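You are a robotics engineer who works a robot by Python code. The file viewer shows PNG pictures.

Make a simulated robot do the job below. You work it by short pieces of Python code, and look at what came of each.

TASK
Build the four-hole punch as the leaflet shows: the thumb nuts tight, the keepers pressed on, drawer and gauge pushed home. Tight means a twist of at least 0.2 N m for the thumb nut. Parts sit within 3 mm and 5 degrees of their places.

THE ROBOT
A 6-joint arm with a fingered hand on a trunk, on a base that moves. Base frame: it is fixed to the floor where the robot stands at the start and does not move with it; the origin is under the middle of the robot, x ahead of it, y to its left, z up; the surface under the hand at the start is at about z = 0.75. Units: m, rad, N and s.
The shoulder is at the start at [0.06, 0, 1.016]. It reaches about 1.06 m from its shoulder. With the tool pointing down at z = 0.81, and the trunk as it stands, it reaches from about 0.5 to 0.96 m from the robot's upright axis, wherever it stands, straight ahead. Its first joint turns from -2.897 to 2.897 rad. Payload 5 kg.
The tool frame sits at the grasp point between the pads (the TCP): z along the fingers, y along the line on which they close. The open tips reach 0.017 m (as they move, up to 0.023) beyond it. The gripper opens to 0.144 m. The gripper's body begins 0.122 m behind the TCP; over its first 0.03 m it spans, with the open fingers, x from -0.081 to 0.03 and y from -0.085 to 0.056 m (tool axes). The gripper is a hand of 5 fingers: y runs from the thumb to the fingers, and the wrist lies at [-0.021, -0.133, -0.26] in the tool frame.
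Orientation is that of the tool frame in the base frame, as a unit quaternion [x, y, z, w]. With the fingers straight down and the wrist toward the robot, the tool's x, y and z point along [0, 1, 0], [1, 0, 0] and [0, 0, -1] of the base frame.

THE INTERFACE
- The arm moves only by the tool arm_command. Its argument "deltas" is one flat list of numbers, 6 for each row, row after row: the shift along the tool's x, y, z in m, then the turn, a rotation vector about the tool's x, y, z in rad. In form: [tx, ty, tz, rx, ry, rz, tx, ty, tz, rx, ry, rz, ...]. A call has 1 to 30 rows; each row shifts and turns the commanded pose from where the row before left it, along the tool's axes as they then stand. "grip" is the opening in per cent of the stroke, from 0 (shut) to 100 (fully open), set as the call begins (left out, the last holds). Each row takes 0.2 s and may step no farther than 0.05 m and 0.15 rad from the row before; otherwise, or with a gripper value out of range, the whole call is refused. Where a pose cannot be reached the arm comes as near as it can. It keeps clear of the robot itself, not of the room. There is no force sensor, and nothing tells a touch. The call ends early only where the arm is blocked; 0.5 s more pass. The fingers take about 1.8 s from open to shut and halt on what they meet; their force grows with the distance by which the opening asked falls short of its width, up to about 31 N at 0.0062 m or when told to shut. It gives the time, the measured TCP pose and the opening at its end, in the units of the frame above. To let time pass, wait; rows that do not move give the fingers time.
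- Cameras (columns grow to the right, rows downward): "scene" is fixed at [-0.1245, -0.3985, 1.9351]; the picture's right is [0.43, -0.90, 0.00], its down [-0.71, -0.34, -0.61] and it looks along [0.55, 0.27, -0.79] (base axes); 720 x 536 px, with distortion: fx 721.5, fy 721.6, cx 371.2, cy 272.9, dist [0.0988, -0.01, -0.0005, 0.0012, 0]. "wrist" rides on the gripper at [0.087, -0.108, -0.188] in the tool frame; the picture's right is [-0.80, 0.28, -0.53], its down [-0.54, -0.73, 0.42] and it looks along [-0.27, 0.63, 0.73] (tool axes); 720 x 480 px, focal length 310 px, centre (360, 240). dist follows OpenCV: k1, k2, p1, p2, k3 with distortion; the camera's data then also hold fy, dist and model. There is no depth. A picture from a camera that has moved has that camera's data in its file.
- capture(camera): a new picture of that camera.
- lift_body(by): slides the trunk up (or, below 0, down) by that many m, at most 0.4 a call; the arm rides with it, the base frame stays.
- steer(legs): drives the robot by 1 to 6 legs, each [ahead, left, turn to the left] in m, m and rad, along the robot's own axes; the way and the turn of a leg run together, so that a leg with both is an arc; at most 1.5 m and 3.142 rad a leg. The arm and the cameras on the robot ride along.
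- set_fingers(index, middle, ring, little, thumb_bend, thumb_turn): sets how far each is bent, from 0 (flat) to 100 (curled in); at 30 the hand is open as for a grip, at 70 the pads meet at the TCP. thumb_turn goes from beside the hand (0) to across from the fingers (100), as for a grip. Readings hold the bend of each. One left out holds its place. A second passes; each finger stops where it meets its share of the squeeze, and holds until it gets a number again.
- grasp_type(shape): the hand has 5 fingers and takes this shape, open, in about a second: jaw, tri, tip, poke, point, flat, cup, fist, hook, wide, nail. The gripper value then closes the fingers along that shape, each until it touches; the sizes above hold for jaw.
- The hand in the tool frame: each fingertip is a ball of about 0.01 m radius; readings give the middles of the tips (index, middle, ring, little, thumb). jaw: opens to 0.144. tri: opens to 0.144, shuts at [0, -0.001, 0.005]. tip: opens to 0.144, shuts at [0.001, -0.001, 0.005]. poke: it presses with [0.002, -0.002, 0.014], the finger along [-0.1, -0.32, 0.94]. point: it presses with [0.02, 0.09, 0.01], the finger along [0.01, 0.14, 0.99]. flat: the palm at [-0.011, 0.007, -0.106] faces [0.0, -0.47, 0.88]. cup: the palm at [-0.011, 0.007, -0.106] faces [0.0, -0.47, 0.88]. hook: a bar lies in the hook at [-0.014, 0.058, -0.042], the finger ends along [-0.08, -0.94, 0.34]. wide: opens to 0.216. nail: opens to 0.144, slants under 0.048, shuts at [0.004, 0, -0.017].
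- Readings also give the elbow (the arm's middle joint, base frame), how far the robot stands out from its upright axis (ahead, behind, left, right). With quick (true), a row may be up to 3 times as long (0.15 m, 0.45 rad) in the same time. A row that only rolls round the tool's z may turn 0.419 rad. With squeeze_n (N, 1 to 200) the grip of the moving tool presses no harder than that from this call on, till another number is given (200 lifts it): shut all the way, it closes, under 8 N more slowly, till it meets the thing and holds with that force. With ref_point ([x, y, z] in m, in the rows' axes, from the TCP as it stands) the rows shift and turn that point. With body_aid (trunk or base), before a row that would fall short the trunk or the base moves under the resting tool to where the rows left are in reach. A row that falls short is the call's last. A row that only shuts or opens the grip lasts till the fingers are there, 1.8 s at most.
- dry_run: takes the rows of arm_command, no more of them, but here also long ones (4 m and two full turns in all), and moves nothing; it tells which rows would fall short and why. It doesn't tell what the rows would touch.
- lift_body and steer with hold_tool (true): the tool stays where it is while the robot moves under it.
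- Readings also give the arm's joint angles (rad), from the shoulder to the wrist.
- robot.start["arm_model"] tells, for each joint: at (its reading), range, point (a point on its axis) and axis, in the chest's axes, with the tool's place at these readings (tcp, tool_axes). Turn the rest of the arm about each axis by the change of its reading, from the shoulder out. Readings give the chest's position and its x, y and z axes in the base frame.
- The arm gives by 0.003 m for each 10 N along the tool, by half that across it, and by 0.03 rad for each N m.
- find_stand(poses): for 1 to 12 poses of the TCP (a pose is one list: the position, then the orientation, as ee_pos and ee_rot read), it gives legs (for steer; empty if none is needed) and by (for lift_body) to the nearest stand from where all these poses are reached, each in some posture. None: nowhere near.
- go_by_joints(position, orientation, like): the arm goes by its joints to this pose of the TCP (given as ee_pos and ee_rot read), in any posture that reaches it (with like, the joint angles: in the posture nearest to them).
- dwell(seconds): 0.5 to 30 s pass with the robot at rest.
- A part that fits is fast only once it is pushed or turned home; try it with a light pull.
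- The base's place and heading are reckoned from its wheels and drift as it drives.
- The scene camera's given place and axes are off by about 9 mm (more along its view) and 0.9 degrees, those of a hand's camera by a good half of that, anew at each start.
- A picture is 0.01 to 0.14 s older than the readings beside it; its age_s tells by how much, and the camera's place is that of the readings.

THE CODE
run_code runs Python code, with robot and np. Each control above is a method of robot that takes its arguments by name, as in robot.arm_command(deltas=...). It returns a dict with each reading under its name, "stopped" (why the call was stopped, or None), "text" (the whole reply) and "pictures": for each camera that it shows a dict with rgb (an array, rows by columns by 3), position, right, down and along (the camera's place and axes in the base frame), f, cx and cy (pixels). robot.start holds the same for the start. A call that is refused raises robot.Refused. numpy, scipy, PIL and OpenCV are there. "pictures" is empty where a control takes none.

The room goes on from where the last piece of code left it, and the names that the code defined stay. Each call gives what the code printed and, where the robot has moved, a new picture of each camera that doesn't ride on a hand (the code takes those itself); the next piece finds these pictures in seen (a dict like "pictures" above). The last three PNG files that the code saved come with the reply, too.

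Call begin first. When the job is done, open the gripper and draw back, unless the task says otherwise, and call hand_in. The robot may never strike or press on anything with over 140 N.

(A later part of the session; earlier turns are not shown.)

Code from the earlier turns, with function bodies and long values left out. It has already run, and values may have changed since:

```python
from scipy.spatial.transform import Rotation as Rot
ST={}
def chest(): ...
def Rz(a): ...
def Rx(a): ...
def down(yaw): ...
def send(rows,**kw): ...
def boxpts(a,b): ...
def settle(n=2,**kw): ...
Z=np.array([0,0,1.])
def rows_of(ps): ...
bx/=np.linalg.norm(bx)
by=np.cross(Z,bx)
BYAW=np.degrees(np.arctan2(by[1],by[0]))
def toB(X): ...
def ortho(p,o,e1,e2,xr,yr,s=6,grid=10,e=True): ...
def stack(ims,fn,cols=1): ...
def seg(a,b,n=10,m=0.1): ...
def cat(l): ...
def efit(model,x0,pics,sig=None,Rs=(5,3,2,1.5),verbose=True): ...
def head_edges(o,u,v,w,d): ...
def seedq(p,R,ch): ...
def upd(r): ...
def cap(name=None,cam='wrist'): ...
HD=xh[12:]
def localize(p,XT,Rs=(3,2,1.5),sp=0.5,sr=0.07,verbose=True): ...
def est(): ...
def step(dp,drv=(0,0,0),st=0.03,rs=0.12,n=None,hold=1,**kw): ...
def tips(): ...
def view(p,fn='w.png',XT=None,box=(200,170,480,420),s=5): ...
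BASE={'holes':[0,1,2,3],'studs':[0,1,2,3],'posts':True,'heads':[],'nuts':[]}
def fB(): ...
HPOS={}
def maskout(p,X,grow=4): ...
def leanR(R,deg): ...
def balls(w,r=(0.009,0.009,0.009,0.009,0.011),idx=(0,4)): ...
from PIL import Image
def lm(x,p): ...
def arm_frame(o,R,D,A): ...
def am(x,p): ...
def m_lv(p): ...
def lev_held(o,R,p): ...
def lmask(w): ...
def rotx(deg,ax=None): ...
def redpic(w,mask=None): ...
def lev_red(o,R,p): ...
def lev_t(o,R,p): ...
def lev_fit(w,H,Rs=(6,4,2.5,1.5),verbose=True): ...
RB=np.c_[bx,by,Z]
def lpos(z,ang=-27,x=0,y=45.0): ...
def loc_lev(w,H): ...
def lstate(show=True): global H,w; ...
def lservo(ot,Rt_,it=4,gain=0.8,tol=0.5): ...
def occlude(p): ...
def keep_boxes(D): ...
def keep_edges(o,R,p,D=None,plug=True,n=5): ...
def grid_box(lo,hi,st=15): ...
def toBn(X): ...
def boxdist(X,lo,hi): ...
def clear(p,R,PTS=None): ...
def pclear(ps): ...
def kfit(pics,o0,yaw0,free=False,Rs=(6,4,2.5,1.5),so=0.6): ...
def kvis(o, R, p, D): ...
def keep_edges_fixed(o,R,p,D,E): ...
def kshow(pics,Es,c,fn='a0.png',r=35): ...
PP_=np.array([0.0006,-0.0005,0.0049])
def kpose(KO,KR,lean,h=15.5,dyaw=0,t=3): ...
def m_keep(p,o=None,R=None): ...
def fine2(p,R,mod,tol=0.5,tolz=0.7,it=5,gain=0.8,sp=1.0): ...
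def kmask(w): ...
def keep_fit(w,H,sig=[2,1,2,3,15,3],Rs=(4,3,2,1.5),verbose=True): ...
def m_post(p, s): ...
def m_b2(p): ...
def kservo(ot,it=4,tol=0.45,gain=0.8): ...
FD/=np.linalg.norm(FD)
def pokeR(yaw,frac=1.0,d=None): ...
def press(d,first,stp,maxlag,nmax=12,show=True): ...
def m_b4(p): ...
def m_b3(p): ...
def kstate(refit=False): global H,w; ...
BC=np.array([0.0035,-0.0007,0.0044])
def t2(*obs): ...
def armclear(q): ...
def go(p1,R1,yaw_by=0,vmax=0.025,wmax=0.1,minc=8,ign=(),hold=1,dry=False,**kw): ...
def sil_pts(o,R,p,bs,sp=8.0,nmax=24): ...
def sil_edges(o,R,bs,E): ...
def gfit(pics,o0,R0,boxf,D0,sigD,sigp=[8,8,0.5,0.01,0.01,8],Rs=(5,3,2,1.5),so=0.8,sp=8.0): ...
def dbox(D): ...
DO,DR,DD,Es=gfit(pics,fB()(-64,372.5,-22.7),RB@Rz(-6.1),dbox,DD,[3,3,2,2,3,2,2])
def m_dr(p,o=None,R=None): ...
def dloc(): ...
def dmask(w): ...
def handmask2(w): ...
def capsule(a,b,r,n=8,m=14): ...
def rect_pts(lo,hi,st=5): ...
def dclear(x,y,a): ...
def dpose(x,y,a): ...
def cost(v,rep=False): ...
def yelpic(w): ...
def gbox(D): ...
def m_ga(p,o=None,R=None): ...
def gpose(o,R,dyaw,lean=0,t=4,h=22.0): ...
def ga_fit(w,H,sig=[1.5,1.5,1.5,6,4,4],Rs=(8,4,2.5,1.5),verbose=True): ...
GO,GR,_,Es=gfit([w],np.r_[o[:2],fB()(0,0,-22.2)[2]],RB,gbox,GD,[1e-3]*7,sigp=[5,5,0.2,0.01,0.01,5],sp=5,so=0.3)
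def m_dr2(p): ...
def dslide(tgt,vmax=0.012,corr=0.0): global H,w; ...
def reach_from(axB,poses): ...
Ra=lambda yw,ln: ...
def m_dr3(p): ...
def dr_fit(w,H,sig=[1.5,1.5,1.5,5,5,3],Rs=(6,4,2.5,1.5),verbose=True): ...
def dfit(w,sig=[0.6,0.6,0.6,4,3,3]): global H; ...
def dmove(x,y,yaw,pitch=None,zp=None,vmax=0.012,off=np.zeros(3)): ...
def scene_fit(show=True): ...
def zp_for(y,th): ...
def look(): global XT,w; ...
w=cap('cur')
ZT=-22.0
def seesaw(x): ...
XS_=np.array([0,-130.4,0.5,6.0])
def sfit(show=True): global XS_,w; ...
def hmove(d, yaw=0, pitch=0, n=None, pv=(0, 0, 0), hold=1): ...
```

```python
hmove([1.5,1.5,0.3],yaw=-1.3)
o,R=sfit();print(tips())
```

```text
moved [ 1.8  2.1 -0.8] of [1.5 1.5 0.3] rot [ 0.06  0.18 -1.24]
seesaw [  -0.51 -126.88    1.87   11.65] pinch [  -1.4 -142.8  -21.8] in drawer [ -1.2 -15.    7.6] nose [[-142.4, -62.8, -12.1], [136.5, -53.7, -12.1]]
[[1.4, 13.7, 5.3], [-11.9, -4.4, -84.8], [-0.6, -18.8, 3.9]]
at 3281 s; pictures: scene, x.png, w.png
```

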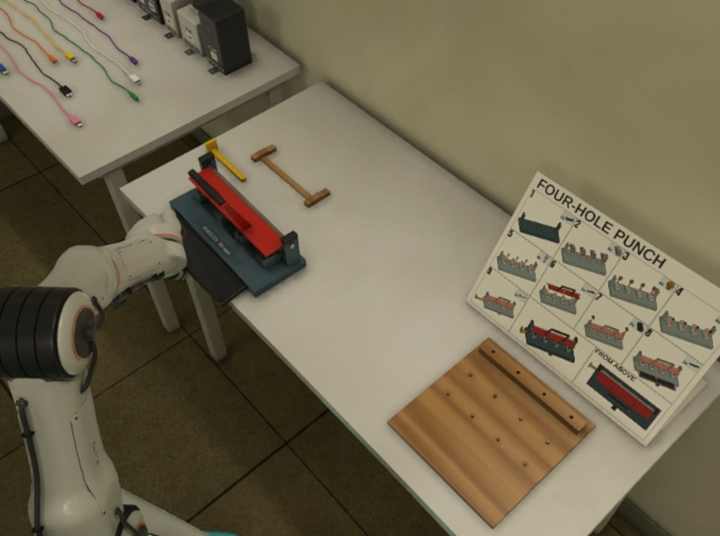

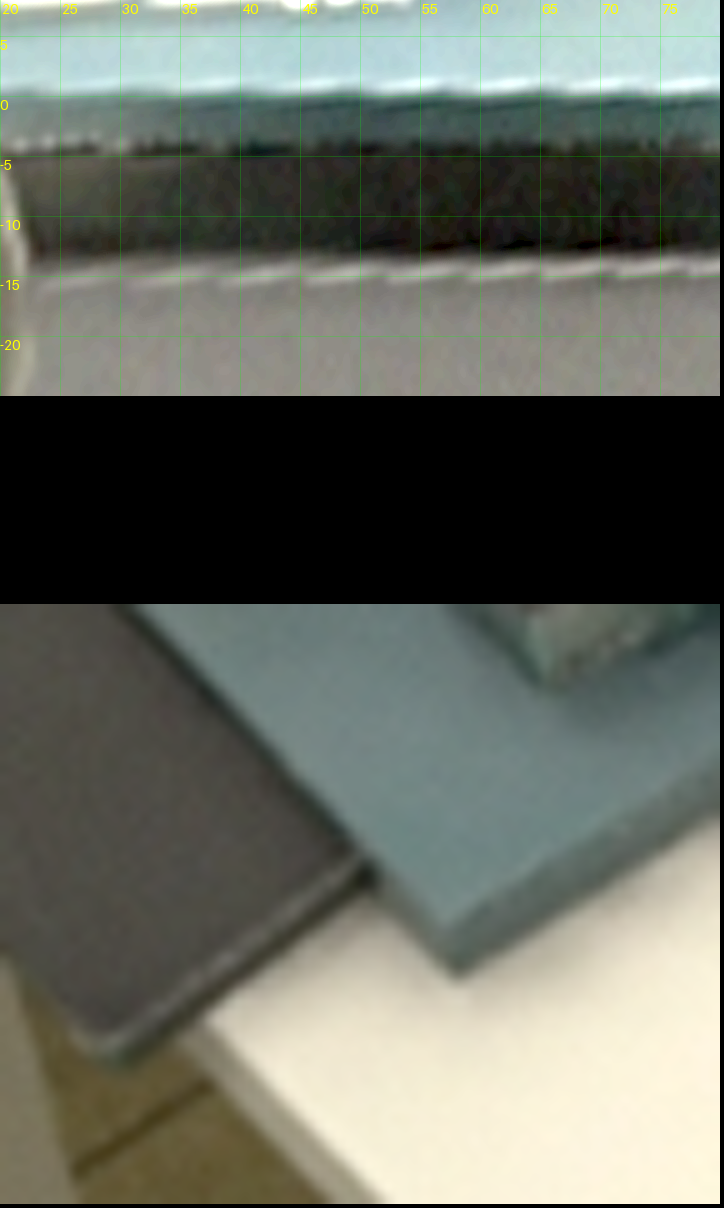

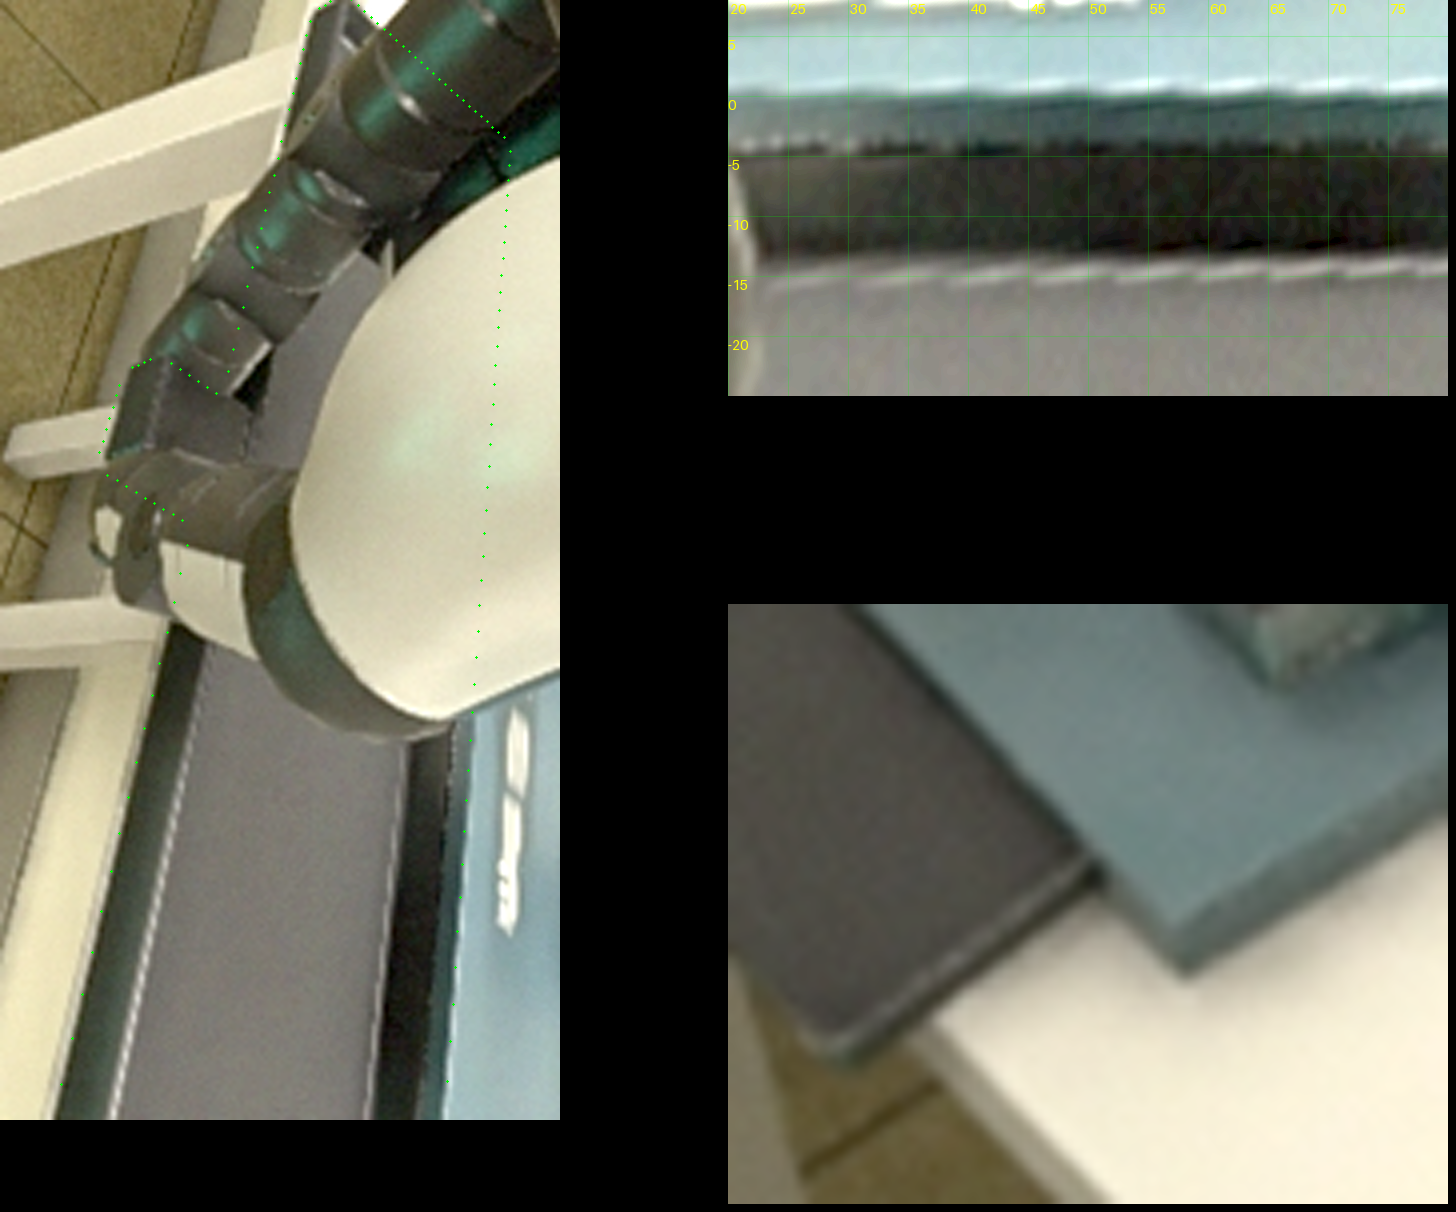

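```python
def sfit(show=True,free=False):
    global w,XS_
    w=cap('cur');XH=cat([head_edges(*HPOS[k],HD) for k in BASE['heads']]+[seg(fB()(0,-60,0.5),fB()(110,-60,0.5),20),seg(fB()(0,70,0.5),fB()(110,70,0.5),20)])
    v=localize(w,XH,sp=0.8,verbose=False)
    w['mask']=kmask(w);pp=toB(w['Pt']+w['Rt']@PP_)
    maskout(w,fB()(0,0,0)+boxpts([-165,-60,-7],[165,70,1])*1e-3@RB.T,2)
    # pose tied to the pinch; nose on slot floor level
    def pose(x):
        R=Rz(x[2])@RB;th=np.arcsin(np.clip((-17.2+4.4-pp[2])/83.6,-1,1))+np.radians(x[3]);R=R@Rx(np.degrees(th))
        return fB()(*pp)-R@np.array([-3.1-x[0],-13.8-x[1],4.4-x[4]])*1e-3,R
    x0=np.array([0,0,XS_[2],0,0])
    for Rr in((5,3),(2,1.5)):
        o,R=pose(x0);E=sil_pts(o,R,w,dbox(DD),sp=4,nmax=50)
        x0=x0+efit(lambda x,p:sil_edges(*pose(x0+x),dbox(DD),E),np.zeros(5),[w],sig=[0.7,1,2,0.3,0.4],Rs=Rr,verbose=False)
    XS_[2]=x0[2];o,R=pose(x0)
    print('fit',np.round(x0,2),'pinch',np.round(pp,1),'o',np.round(toB(o),1),'nose',np.round([toB(o+R@np.array([s*0.1395,0.0698,0])) for s in(-1,1)],1).tolist())
    if show:
        a=view(w,'x.png',sil_edges(o,R,dbox(DD),E),box=(310,180,450,480),s=4)
        b=ortho(w,fB()(0,-60,0),bx,Z,(20,80),(-25,8),s=12,grid=5)
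        s=cap('sc','scene');c=view(s,'x.png',None,box=(210,260,282,320),s=10)
        d=np.vstack([b[:,:720],c[:,:720]]);stack([a,d],'x.png',2)
    return o,R
o,R=sfit(False)
hmove([2.0,0,1.5],yaw=-0.4)
o,R=sfit();print(tips())
```

```text
fit [0.25 0.32 1.89 0.23 0.08] pinch [  -1.4 -142.9  -21.8] o [   1.3 -128.4  -24.6] nose [[-140.4, -63.7, -16.8], [138.4, -54.5, -16.8]]
moved [ 1.4 -0.6  2.7] of [2.  0.  1.5] rot [ 0.07 -0.04 -0.38]
fit [-0.08 -0.04  0.25 -0.1  -0.03] pinch [   0.9 -143.2  -20.6] o [   3.7 -129.2  -23.8] nose [[-136.1, -60.3, -17.4], [142.9, -59.1, -17.4]]
[[1.4, 13.7, 5.3], [-11.9, -4.4, -84.8], [1.0, -18.1, 2.8]]
at 3282 s; pictures: scene, x.png
```

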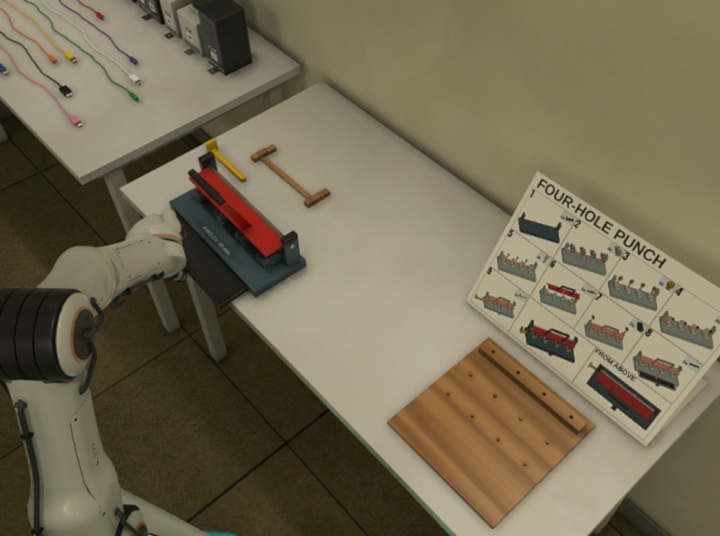

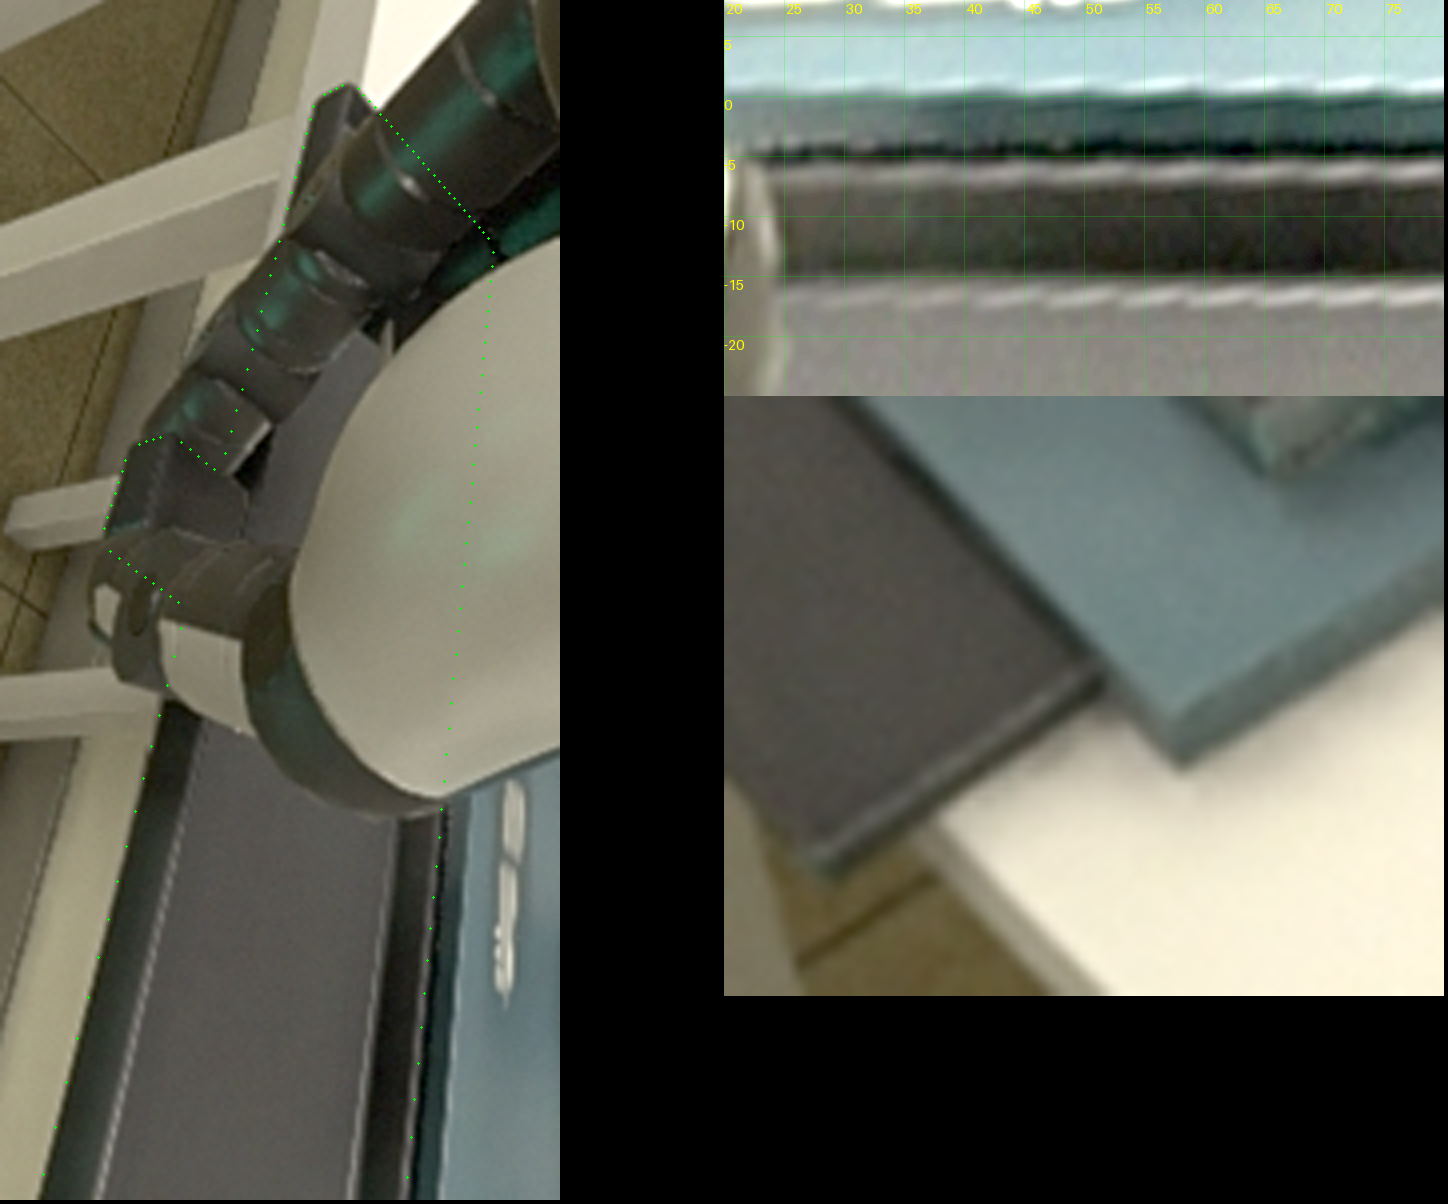

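```python
hmove([-0.8,5,0.8])
o,R=sfit();print(tips())
```

```text
moved [-0.6  4.   0.4] of [-0.8  5.   0.8] rot [-0.12  0.   -0.1 ]
fit [ 0.09 -0.17 -0.18  0.19  0.1 ] pinch [  -0.1 -139.7  -19.6] o [   2.9 -125.9  -22.8] nose [[-136.3, -55.9, -16.9], [142.7, -56.8, -16.9]]
[[1.4, 13.7, 5.3], [-11.9, -4.4, -84.8], [1.0, -18.1, 2.8]]
at 3283 s; pictures: scene, x.png
```

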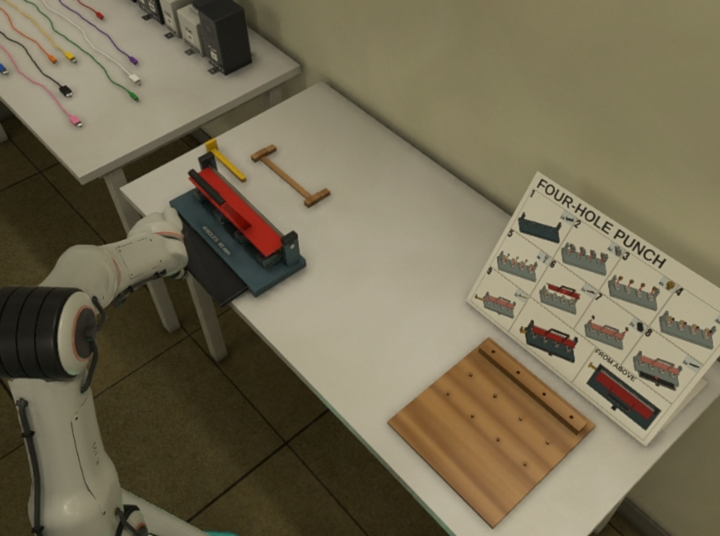

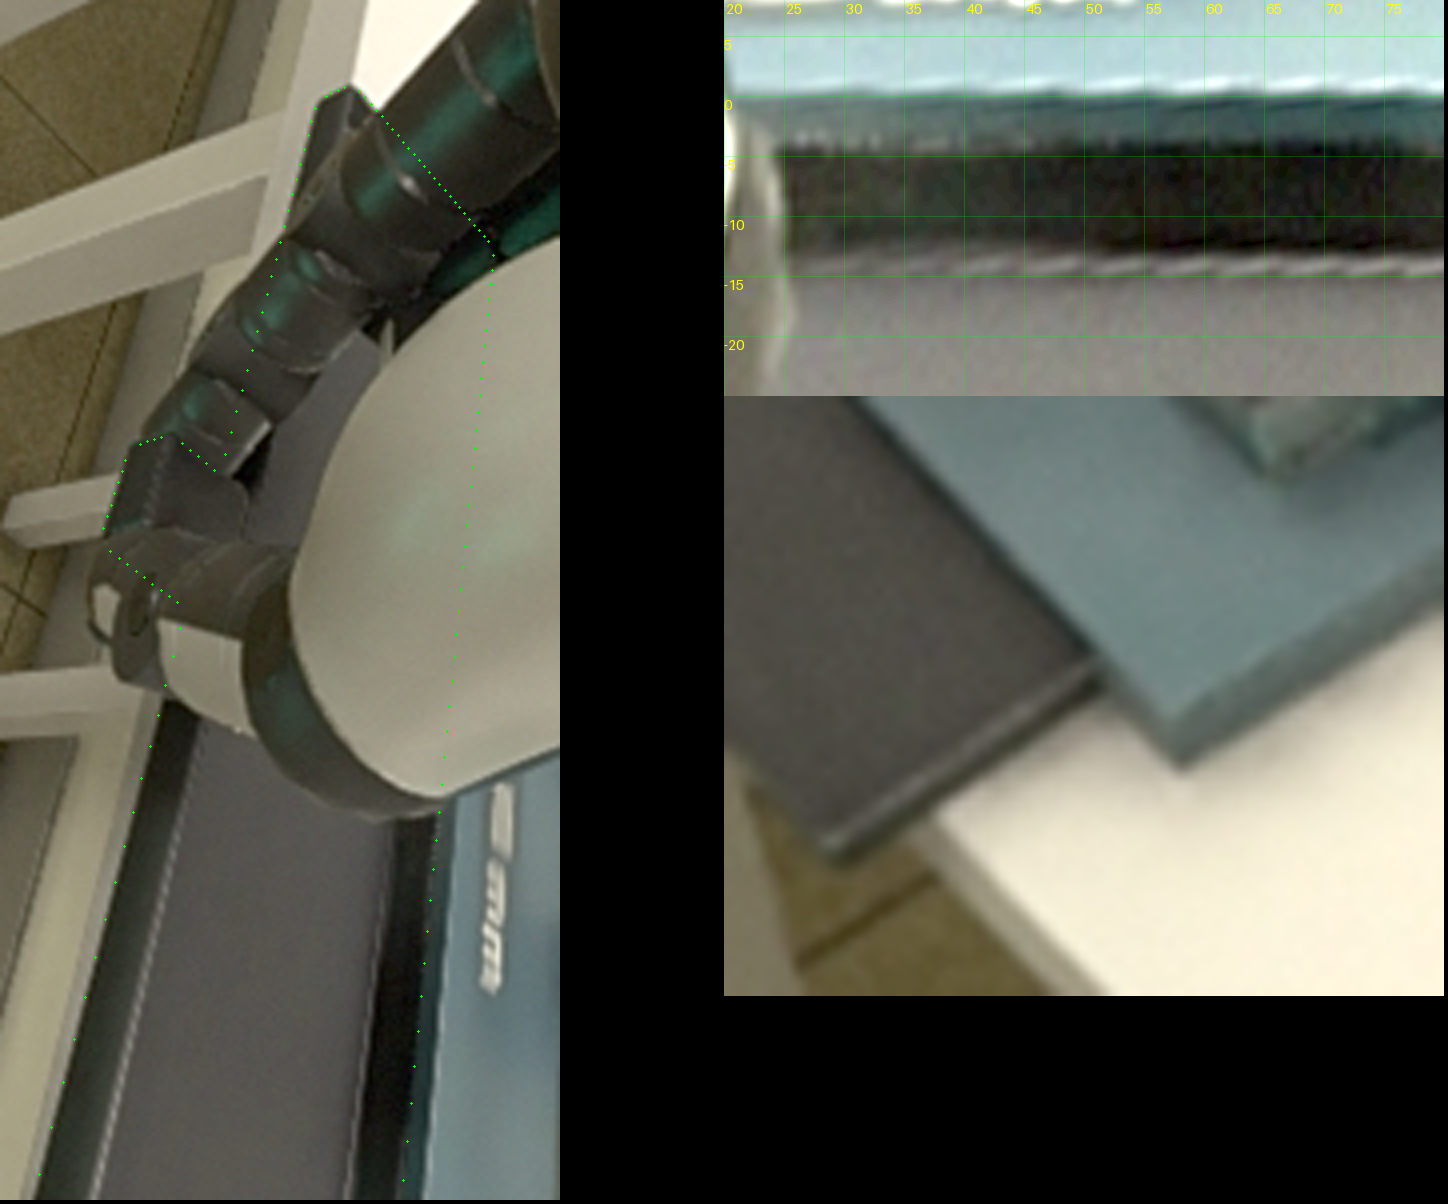

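```python
hmove([-0.7,3,5.5],pitch=-3.5)
o,R=sfit(False)
pp=toB(w['Pt']+w['Rt']@PP_)
hmove([-1.2-pp[0],8,-13.0-pp[2]])
o,R=sfit(False)
pp=toB(w['Pt']+w['Rt']@PP_)
hmove([-1.2-pp[0],-121-pp[1],-13.0-pp[2]])
o,R=sfit();print(tips())
```

```text
moved [-0.   3.7  5.1] of [-0.7  3.   5.5] rot [-3.53  0.17  0.1 ]
fit [ 0.15 -0.07 -0.26 -0.04 -0.04] pinch [  -0.8 -135.6  -14.8] o [   2.3 -121.9  -19. ] nose [[-136.9, -51.5, -17.4], [142.1, -52.7, -17.4]]
moved [-0.7  8.7  2.1] of [-0.4  8.   1.8] rot [-0.03 -0.01  0.02]
fit [ 0.35 -0.05 -0.11 -0.25 -0.19] pinch [  -1.1 -126.7  -13. ] o [   2.2 -113.2  -17.7] nose [[-137.2, -43.1, -17.8], [141.8, -43.6, -17.8]]
moved [-0.2  6.4 -0.1] of [-0.1  5.7 -0. ] rot [ 0.11 -0.04 -0.01]
fit [ 0.31 -0.08 -0.18 -0.15 -0.16] pinch [  -1.1 -121.   -13.4] o [   2.2 -107.5  -17.9] nose [[-137.1, -37.2, -17.7], [141.9, -38.1, -17.7]]
[[1.4, 13.7, 5.3], [-11.9, -4.4, -84.8], [1.0, -18.1, 2.8]]
at 3288 s; pictures: scene, x.png
```

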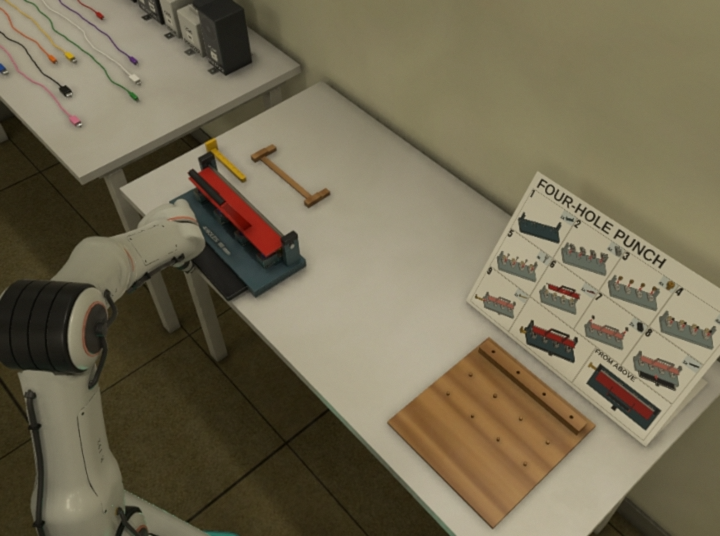

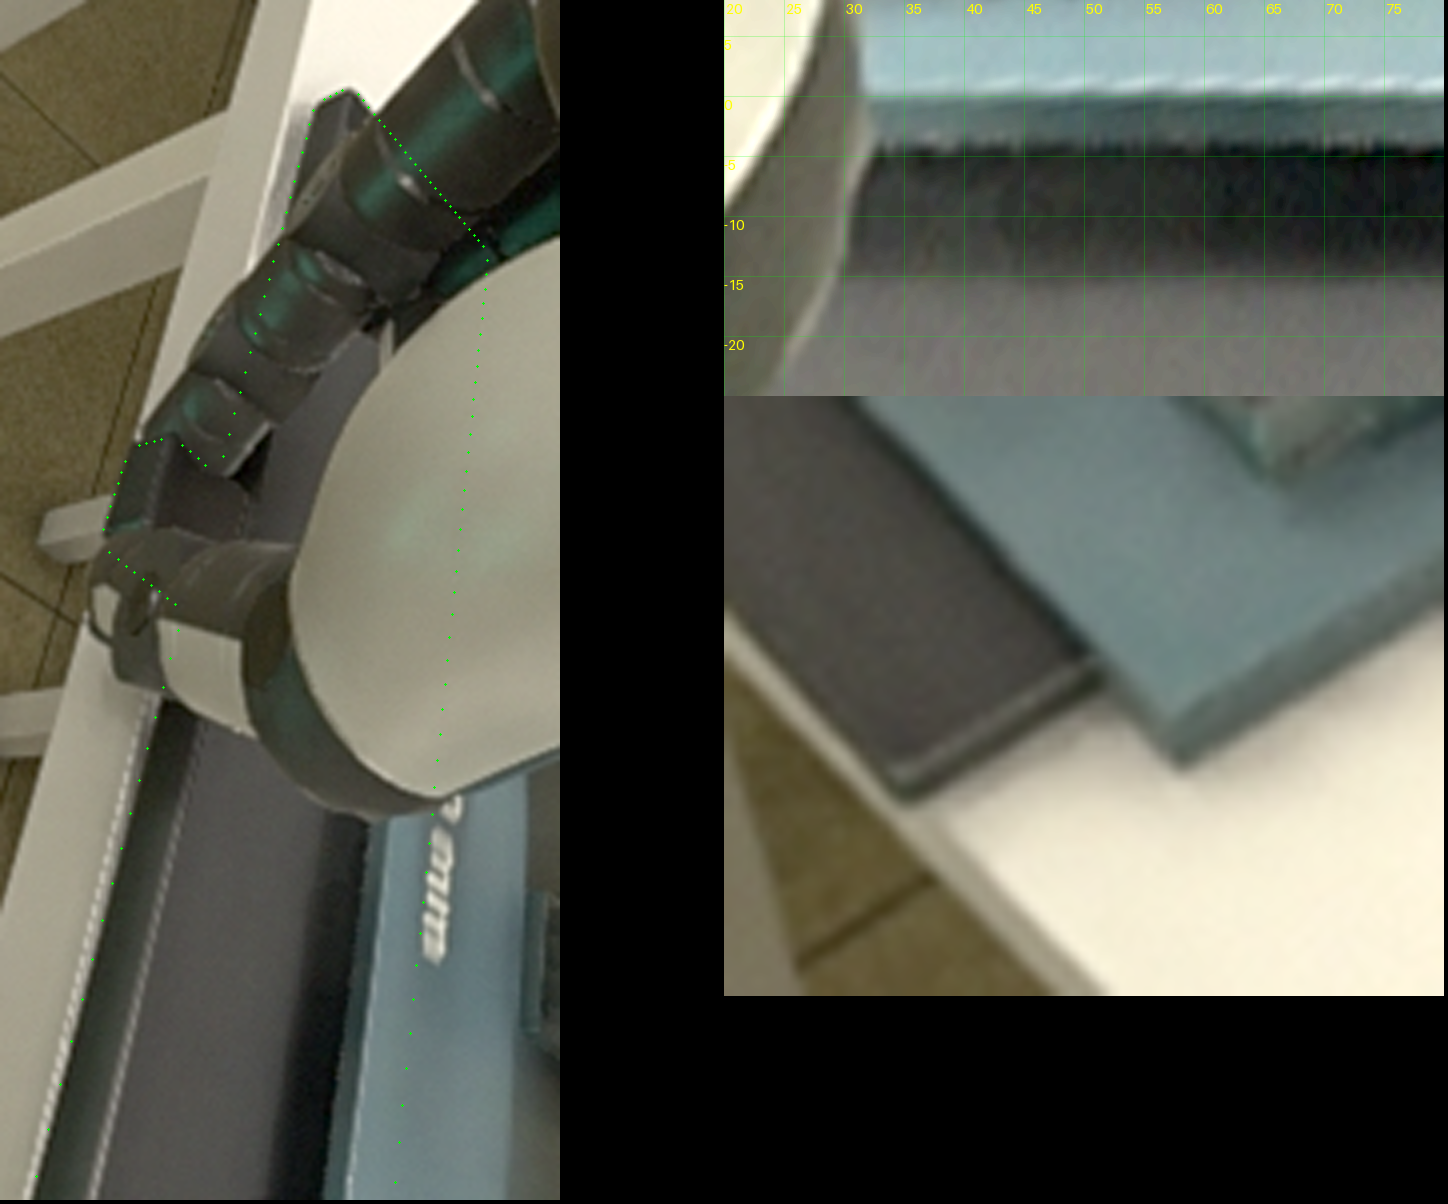

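```python
settle(3,grip=24);settle(1)
step(-by*0.02+Z*0.004,st=0.005,hold=0);step(-by*0.015+Z*0.04,st=0.012)
w=cap('dr_in');view(w,'w.png',None,box=(250,150,560,480),s=3)
print(BC,FD)
cands={'d0-30':down(BYAW)@Rx(-30),'d0-50':down(BYAW)@Rx(-50),'a60':Ra(60,-35)@Rx(-15),'a30':Ra(30,-25)@Rx(-35),'a45':Ra(45,-35)@Rx(-25),'a90':Ra(90,-45)@Rx(-10)}
for k,R in cands.items():
    print(k,'finger',np.round(R@FD@RB,2))
    for y in(-150,-90):
        p=fB()(0,y,-10)-R@BC;q,e=seedq(p,R);print('   ',np.round(q,2),round(e,4),{a:round(b) for a,b in clear(p,R).items()},round(armclear(q)))
print(np.round(ST['joint angles'],2))
```

```text
[ 0.0035 -0.0007  0.0044] [-0.1002 -0.3206  0.9419]
d0-30 finger [ 0.1   0.19 -0.98]
Traceback (most recent call last):
  File "code327", line 9, in <module>
    p=fB()(0,y,-10)-R@BC;q,e=seedq(p,R);print('   ',np.round(q,2),round(e,4),{a:round(b) for a,b in clear(p,R).items()},round(armclear(q)))
                             ~~~~~^^^^^
TypeError: seedq() missing 1 required positional argument: 'ch'
at 3293 s; pictures: scene, w.png
```

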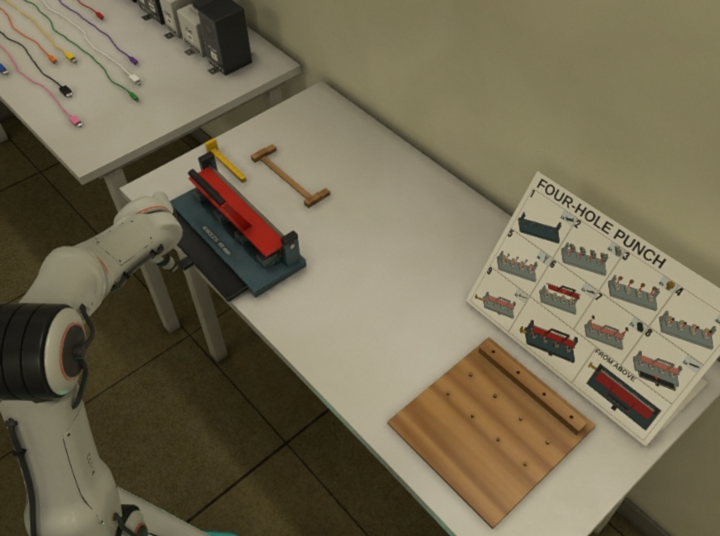

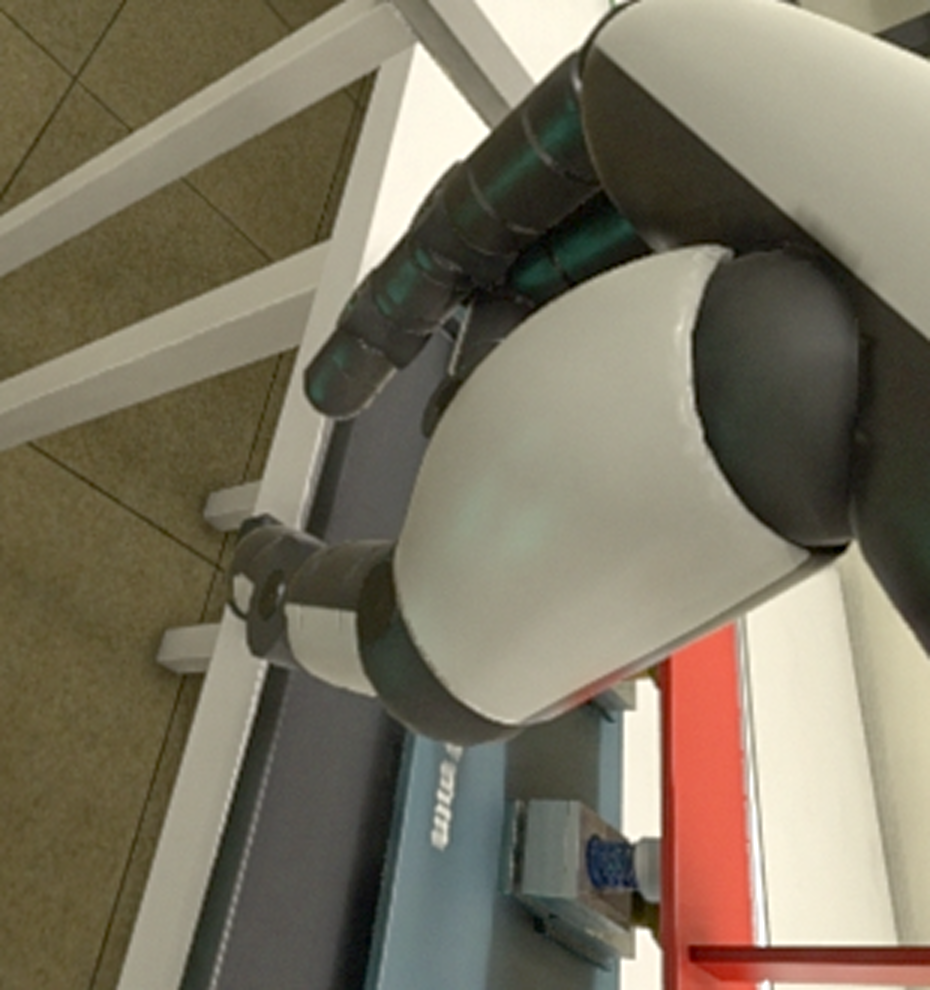

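```python
cands={'d0-30':down(BYAW)@Rx(-30),'d0-50':down(BYAW)@Rx(-50),'d0-60':down(BYAW)@Rx(-60),'d-20-55':down(BYAW-20)@Rx(-55),'d20-55':down(BYAW+20)@Rx(-55),'a60':Ra(60,-35)@Rx(-15),'a30':Ra(30,-25)@Rx(-35),'a45':Ra(45,-35)@Rx(-25),'a90':Ra(90,-45)@Rx(-10)}
for k,R in cands.items():
    print(k,'finger',np.round(R@FD@RB,2))
    for y in(-150,-90):
        p=fB()(0,y,-10)-R@BC;q,e=seedq(p,R,chest());print('   ',np.round(q,2),round(e,4),{a:round(b) for a,b in clear(p,R).items()},round(armclear(q)))
print(np.round(ST['joint angles'],2))
```

```text
d0-30 finger [ 0.1   0.19 -0.98]
    [-0.91  0.46  0.    1.99 -1.85  1.3   2.01] 0.0 {'wall': 612, 'leaf': 547, 'stand': 547, 'handle': 80, 'table': -13} 211
    [-0.8   0.5   0.    1.93 -1.9   1.21  2.01] 0.0 {'wall': 552, 'leaf': 507, 'stand': 506, 'handle': 22, 'table': -13} 157
d0-50 finger [ 0.1   0.52 -0.85]
    [-0.99  0.65  0.    1.99 -2.23  1.74  2.11] 0.0 {'wall': 617, 'leaf': 563, 'stand': 563, 'handle': 91, 'table': -19} 214
    [-0.87  0.67  0.    1.95 -2.3   1.65  2.14] 0.0 {'wall': 557, 'leaf': 522, 'stand': 521, 'handle': 39, 'table': -19} 157
d0-60 finger [ 0.1   0.66 -0.75]
    [-1.01  0.77  0.    1.96 -2.41  1.98  2.08] 0.0 {'wall': 620, 'leaf': 571, 'stand': 572, 'handle': 92, 'table': -31} 214
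    [-0.89  0.79  0.    1.91 -2.49  1.91  2.11] 0.0 {'wall': 560, 'leaf': 529, 'stand': 529, 'handle': 47, 'table': -31} 154
d-20-55 finger [ 0.3   0.52 -0.8 ]
    [-1.02  0.88  0.    1.61 -2.17  2.13  1.77] 0.0 {'wall': 617, 'leaf': 581, 'stand': 584, 'handle': 90, 'table': -25} 209
    [-0.92  0.91  0.    1.56 -2.2   2.04  1.79] 0.0 {'wall': 557, 'leaf': 544, 'stand': 546, 'handle': 37, 'table': -25} 151
d20-55 finger [-0.11  0.59 -0.8 ]
    [-0.9   0.59  0.    2.26 -2.71  1.73  2.37] 0.0 {'wall': 616, 'leaf': 550, 'stand': 550, 'handle': 89, 'table': -25} 193
    [-0.75  0.61  0.    2.2  -2.81  1.66  2.41] 0.0 {'wall': 556, 'leaf': 510, 'stand': 509, 'handle': 30, 'table': -25} 135
a60 finger [ 0.32  0.57 -0.76]
    [-0.71  0.24  0.    2.25  0.96 -0.64 -1.04] 0.0 {'wall': 605, 'leaf': 560, 'stand': 558, 'handle': 66, 'table': -9} 180
    [-0.58  0.3   0.    2.16  0.77 -0.55 -0.99] 0.0 {'wall': 545, 'leaf': 517, 'stand': 514, 'handle': 6, 'table': -9} 123
a30 finger [ 0.25  0.54 -0.8 ]
    [-0.86  0.4   0.    2.25  1.35 -1.23 -0.53] 0.0 {'wall': 615, 'leaf': 567, 'stand': 569, 'handle': 78, 'table': -17} 199
    [-0.73  0.44  0.    2.18  1.19 -1.15 -0.54] 0.0 {'wall': 555, 'leaf': 526, 'stand': 526, 'handle': 18, 'table': -17} 147
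a45 finger [ 0.33  0.58 -0.74]
    [-0.8   0.32  0.    2.26  1.18 -0.97 -0.87] 0.0 {'wall': 612, 'leaf': 570, 'stand': 570, 'handle': 73, 'table': -13} 196
    [-0.67  0.37  0.    2.18  1.02 -0.88 -0.86] 0.0 {'wall': 552, 'leaf': 528, 'stand': 527, 'handle': 13, 'table': -13} 143
a90 finger [ 0.08  0.77 -0.63]
    [-0.52  0.21  0.    2.33 -0.08 -0.59 -0.61] 0.0 {'wall': 619, 'leaf': 547, 'stand': 543, 'handle': 80, 'table': -6} 147
    [-0.37  0.26  0.    2.05  1.79  0.33 -3.  ] 0.0589 {'wall': 559, 'leaf': 506, 'stand': 501, 'handle': 20, 'table': -6} 80
[-0.43  0.18  0.    2.    0.76  0.42 -1.64]
at 3293 s; pictures: none, as the robot has not moved
```

```python
c,C=chest();print(toB(c))
P1=[]
for k in ['d0-30','d0-50','d20-55']:
    for y in(-150,-90): P1.append((k+str(y),fB()(0,y,-10)-cands[k]@BC,cands[k]))
P1.append(('gpick',*gpose(GO,GR,90,h=26.5)))
P1.append(('gpick-90',*gpose(GO,GR,-90,h=26.5)))
for x in(-305,-250):
    P1.append(('gins%d'%x,*gpose(fB()(x,32.5,-17),RB,90,h=26.5)))
    P1.append(('gins-90 %d'%x,*gpose(fB()(x,32.5,-17),RB,-90,h=26.5)))
for nm,R in [('p0',down(BYAW)),('p-30',down(BYAW-30)),('p-45',down(BYAW-45)@Rx(-20)),('p-90',down(BYAW-90)@Rx(-20)),('p0l',leanR(down(BYAW),-25))]:
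    print(nm,np.round(R@FD@RB,2))
    for x in(-270,-212): P1.append((nm+str(x),fB()(x,32.5,0)-R@BC,R))
for ax in[(341,-481),(200,-500)]:
    print(ax);reach_from(ax,P1)
```

```text
[ 517.2141 -573.7911  143.0003]
p0 [ 0.1  -0.32 -0.94]
p-30 [-0.07 -0.33 -0.94]
p-45 [ 0.09 -0.06 -0.99]
p-90 [ 0.02 -0.1  -0.99]
p0l [ 0.49 -0.32 -0.81]
(341, -481)
   d0-30-150 [-1.07  0.07  0.    2.57 -1.84  1.39  2.19] 0.0023
   d0-30-90 [-0.87  0.09  0.    2.54 -1.97  1.27  2.23] 0.0
   d0-50-150 [-1.2   0.4   0.    2.54 -2.11  1.85  2.36] 0.0
   d0-50-90 [-1.    0.41  0.    2.53 -2.28  1.79  2.38] 0.0
   d20-55-150 [-1.18  0.63  0.    2.57 -2.49  2.07  2.48] 0.0549
   d20-55-90 [-0.9   0.61  0.    2.57 -2.79  2.07  2.47] 0.0502
   gpick [-0.25  0.9   0.    0.95  0.4   1.11 -1.54] 0.0
   gpick-90 [-0.56  1.3   0.    0.21 -1.53  2.58  1.33] 0.1009
   gins-305 [-0.37  0.76  0.    1.17  0.46  0.94 -1.45] 0.0
   gins-90 -305 [-0.66  1.29  0.    0.21 -1.63  2.77  1.27] 0.0943
   gins-250 [-0.3   0.65  0.    1.36  0.54  0.92 -1.57] 0.0
   gins-90 -250 [-0.62  1.26  0.    0.28 -1.73  2.86  1.16] 0.0597
   p0-270 [-0.64  0.7   0.    1.28 -1.    1.1   1.11] 0.0
   p0-212 [-0.59  0.55  0.    1.5  -1.    0.99  1.17] 0.0
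   p-30-270 [-0.68  0.92  0.    0.89 -1.16  1.68  1.24] 0.0
   p-30-212 [-0.64  0.74  0.    1.21 -1.12  1.51  1.36] 0.0
   p-45-270 [-0.78  1.38  0.    0.21 -1.86  2.4   0.91] 0.0086
   p-45-212 [-0.75  1.02  0.    0.87 -1.61  2.09  1.33] 0.0
   p-90-270 [-0.69  1.26  0.    0.38 -1.88  2.86  1.15] 0.1177
   p-90-212 [-0.65  1.2   0.    0.51 -1.89  2.86  1.15] 0.084
   p0l-270 [-0.72  1.15  0.    0.52 -1.35  1.87  0.43] 0.0
   p0l-212 [-0.68  0.87  0.    1.01 -1.27  1.63  0.66] 0.0
(200, -500)
   d0-30-150 [-0.9   0.01  0.    2.57 -1.74  1.41  1.98] 0.0994
   d0-30-90 [-0.62 -0.02  0.    2.57 -1.89  1.16  2.03] 0.0825
   d0-50-150 [-1.15  0.61  0.    2.57 -2.05  1.97  2.5 ] 0.0886
   d0-50-90 [-0.86  0.58  0.    2.57 -2.35  1.95  2.48] 0.0825
   d20-55-150 [-1.02  1.24  0.    2.57 -2.86  2.75  2.67] 0.1257
   d20-55-90 [-0.62  1.01  0.    2.57  2.27 -2.86  1.67] 0.1204
   gpick [-0.06  0.69  0.    1.29  0.49  1.13 -1.83] 0.0
   gpick-90 [-0.43  1.3   0.    0.22 -1.84  2.86  0.95] 0.0284
   gins-305 [-0.17  0.54  0.    1.52  0.58  0.97 -1.76] 0.0
   gins-90 -305 [-0.54  1.19  0.    0.42 -1.76  2.86  1.1 ] 0.017
   gins-250 [-0.09  0.47  0.    1.63  0.6   1.   -1.87] 0.0
   gins-90 -250 [-0.49  1.02  0.    0.72 -1.49  2.56  1.38] 0.0
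   p0-270 [-0.48  0.41  0.    1.73 -1.    0.84  1.19] 0.0
   p0-212 [-0.4   0.3   0.    1.88 -1.01  0.75  1.2 ] 0.0
   p-30-270 [-0.54  0.56  0.    1.49 -1.1   1.34  1.43] 0.0
   p-30-212 [-0.48  0.44  0.    1.68 -1.1   1.23  1.47] 0.0
   p-45-270 [-0.68  0.79  0.    1.28 -1.52  1.85  1.56] 0.0
   p-45-212 [-0.63  0.65  0.    1.52 -1.49  1.73  1.67] 0.0
   p-90-270 [-0.57  1.14  0.    0.63 -1.92  2.86  1.11] 0.0438
   p-90-212 [-0.52  1.08  0.    0.76 -1.92  2.86  1.11] 0.0147
   p0l-270 [-0.59  0.67  0.    1.35 -1.24  1.43  0.79] 0.0
   p0l-212 [-0.54  0.54  0.    1.56 -1.24  1.32  0.86] 0.0
at 3293 s; pictures: none, as the robot has not moved
```

```python
print(toB(est()[0]))
go(fB()(40,-185,70),down(BYAW+90),ign=())
go(fB()(40,-185,70),down(BYAW),yaw_by=-90,dry=True)
```

```text
[   0.0074 -158.2628   36.4718]
go n 5 e 0.0000 dq 0.14 q5 0.42 {'wall': 596, 'leaf': 525, 'stand': 516, 'handle': 57, 'table': 39, 'arm': 114}
go n 25 e 0.0000 dq 0.28 q5 0.48 {'wall': 583, 'leaf': 524, 'stand': 515, 'handle': 44, 'table': 76, 'arm': 120}
at 3294 s; pictures: scene
```

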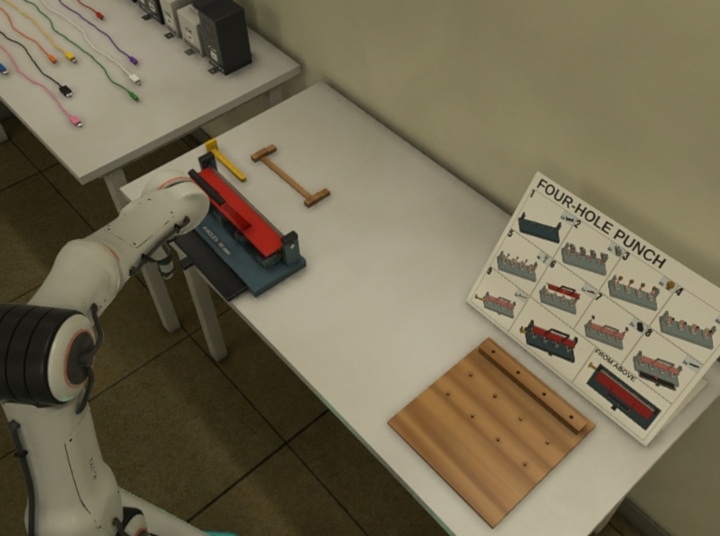

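```python
go(fB()(40,-185,70),down(BYAW),yaw_by=-90)
upd(robot.grasp_type(shape='poke'));settle(2,squeeze_n=200);print((np.array(ST['fingertips'])*1e3).round(1))
RPK=down(BYAW)@Rx(-50)
go(fB()(0,-175,40)-RPK@BC,RPK)
w=cap('pk0');x=localize(w,m_b3(w),sp=1.0);print(np.round(x[:3]@RB,1),np.round(ST['joint angles'],2))
DO,DR=fB()(0.5,-107.5,-17.7),RB
view(w,'w.png',cat([m_b3(w),sil_edges(DO,DR,dbox(DD),sil_pts(DO,DR,w,dbox(DD),sp=4)),balls(w,idx=(0,))]),box=(0,0,720,480),s=2)
```

```text
go n 25 e 0.0000 dq 0.28 q5 0.48 {'wall': 583, 'leaf': 524, 'stand': 515, 'handle': 44, 'table': 76, 'arm': 120}
[[  2.7   1.1   5.1]
 [-11.9  -4.5 -66.4]
 [-35.1  -9.8 -79.1]
 [-52.6 -12.1 -87.3]
 [  8.5  -4.6 -58.4]]
go n 14 e 0.0000 dq 0.13 q5 1.10 {'wall': 627, 'leaf': 540, 'stand': 532, 'handle': 88, 'table': 31, 'arm': 202}
[ 1.05  0.07  2.7  -0.07 -0.05  0.05] sd [0.81 0.37 0.33 0.05 0.06 0.07] n 75 med 0.22
[-0.5  0.9  2.7] [-1.04  0.53  0.    2.02 -2.19  1.76  2.01]
at 3305 s; pictures: scene, w.png
```

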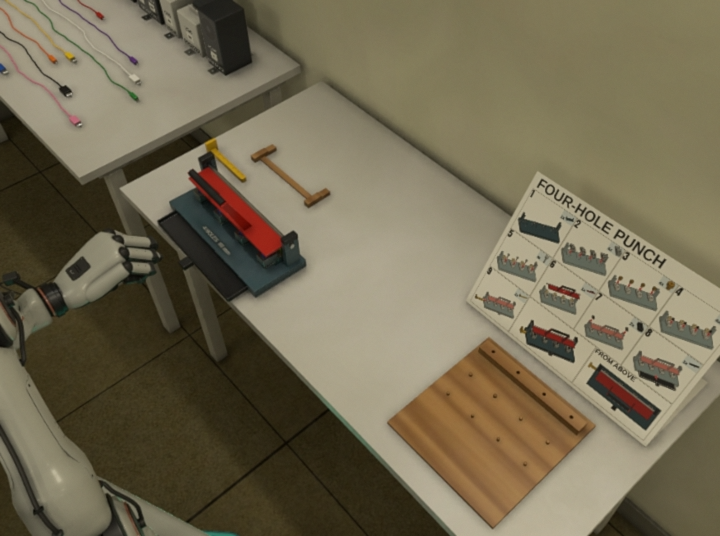

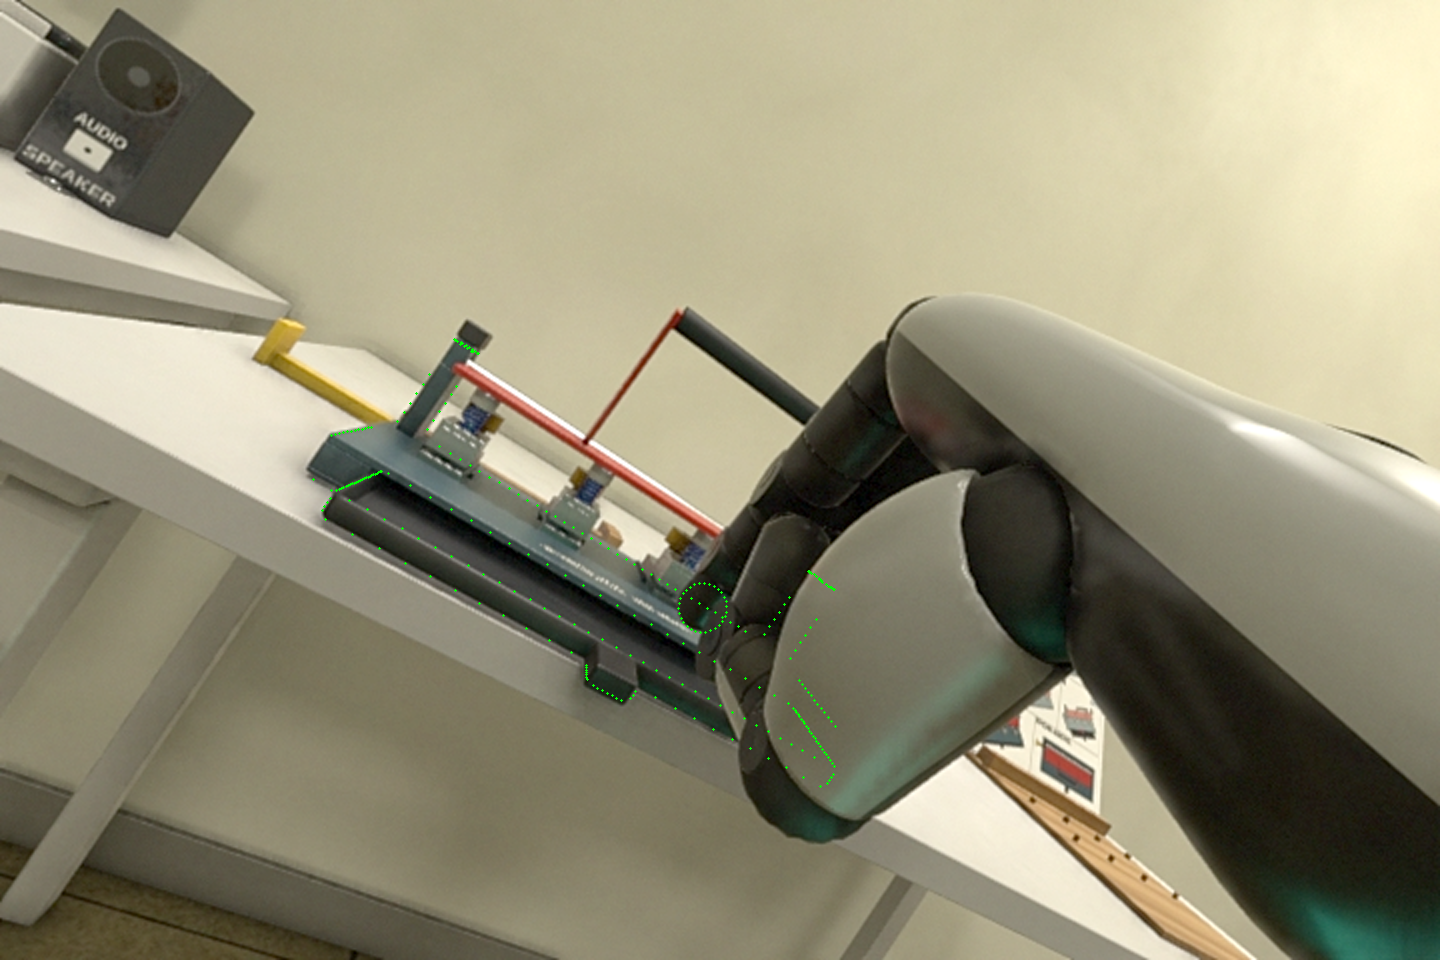

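```python
BCp=np.array([0.0030,0.0002,0.0048])
def m_front(p):
    f=fB()
    maskout(p,f(0,0,0)+boxpts([-141,-135,-24],[141,-60,-3])*1e-3@RB.T,2)
    return cat([m_b3(p),seg(f(-160,-60,0.5),f(60,-60,0.5),30),seg(f(-165,-60,-1),f(-165,-60,-20),6)])
pk=fB()(0.5,-150,-10.0)-RPK@BCp
go(pk-Z*0.002,RPK,ign=('table',))
w=fine2(pk,RPK,m_front,tol=0.7,tolz=0.6,it=3)
view(w,'w.png',cat([m_b3(w),sil_edges(DO,DR,dbox(DD),sil_pts(DO,DR,w,dbox(DD),sp=4)),balls(w,idx=(0,))]),box=(160,160,440,380),s=6)
```

```text
go n 4 e 0.0000 dq 0.04 q5 1.74 {'wall': 617, 'leaf': 564, 'stand': 564, 'handle': 92, 'table': -22, 'arm': 214}
fine2 1 err B [-0.17 -0.04 -0.09] [-0.12 -0.   -0.06] vis-est [-0.2  1.   1. ]
at 3306 s; pictures: scene, w.png
```

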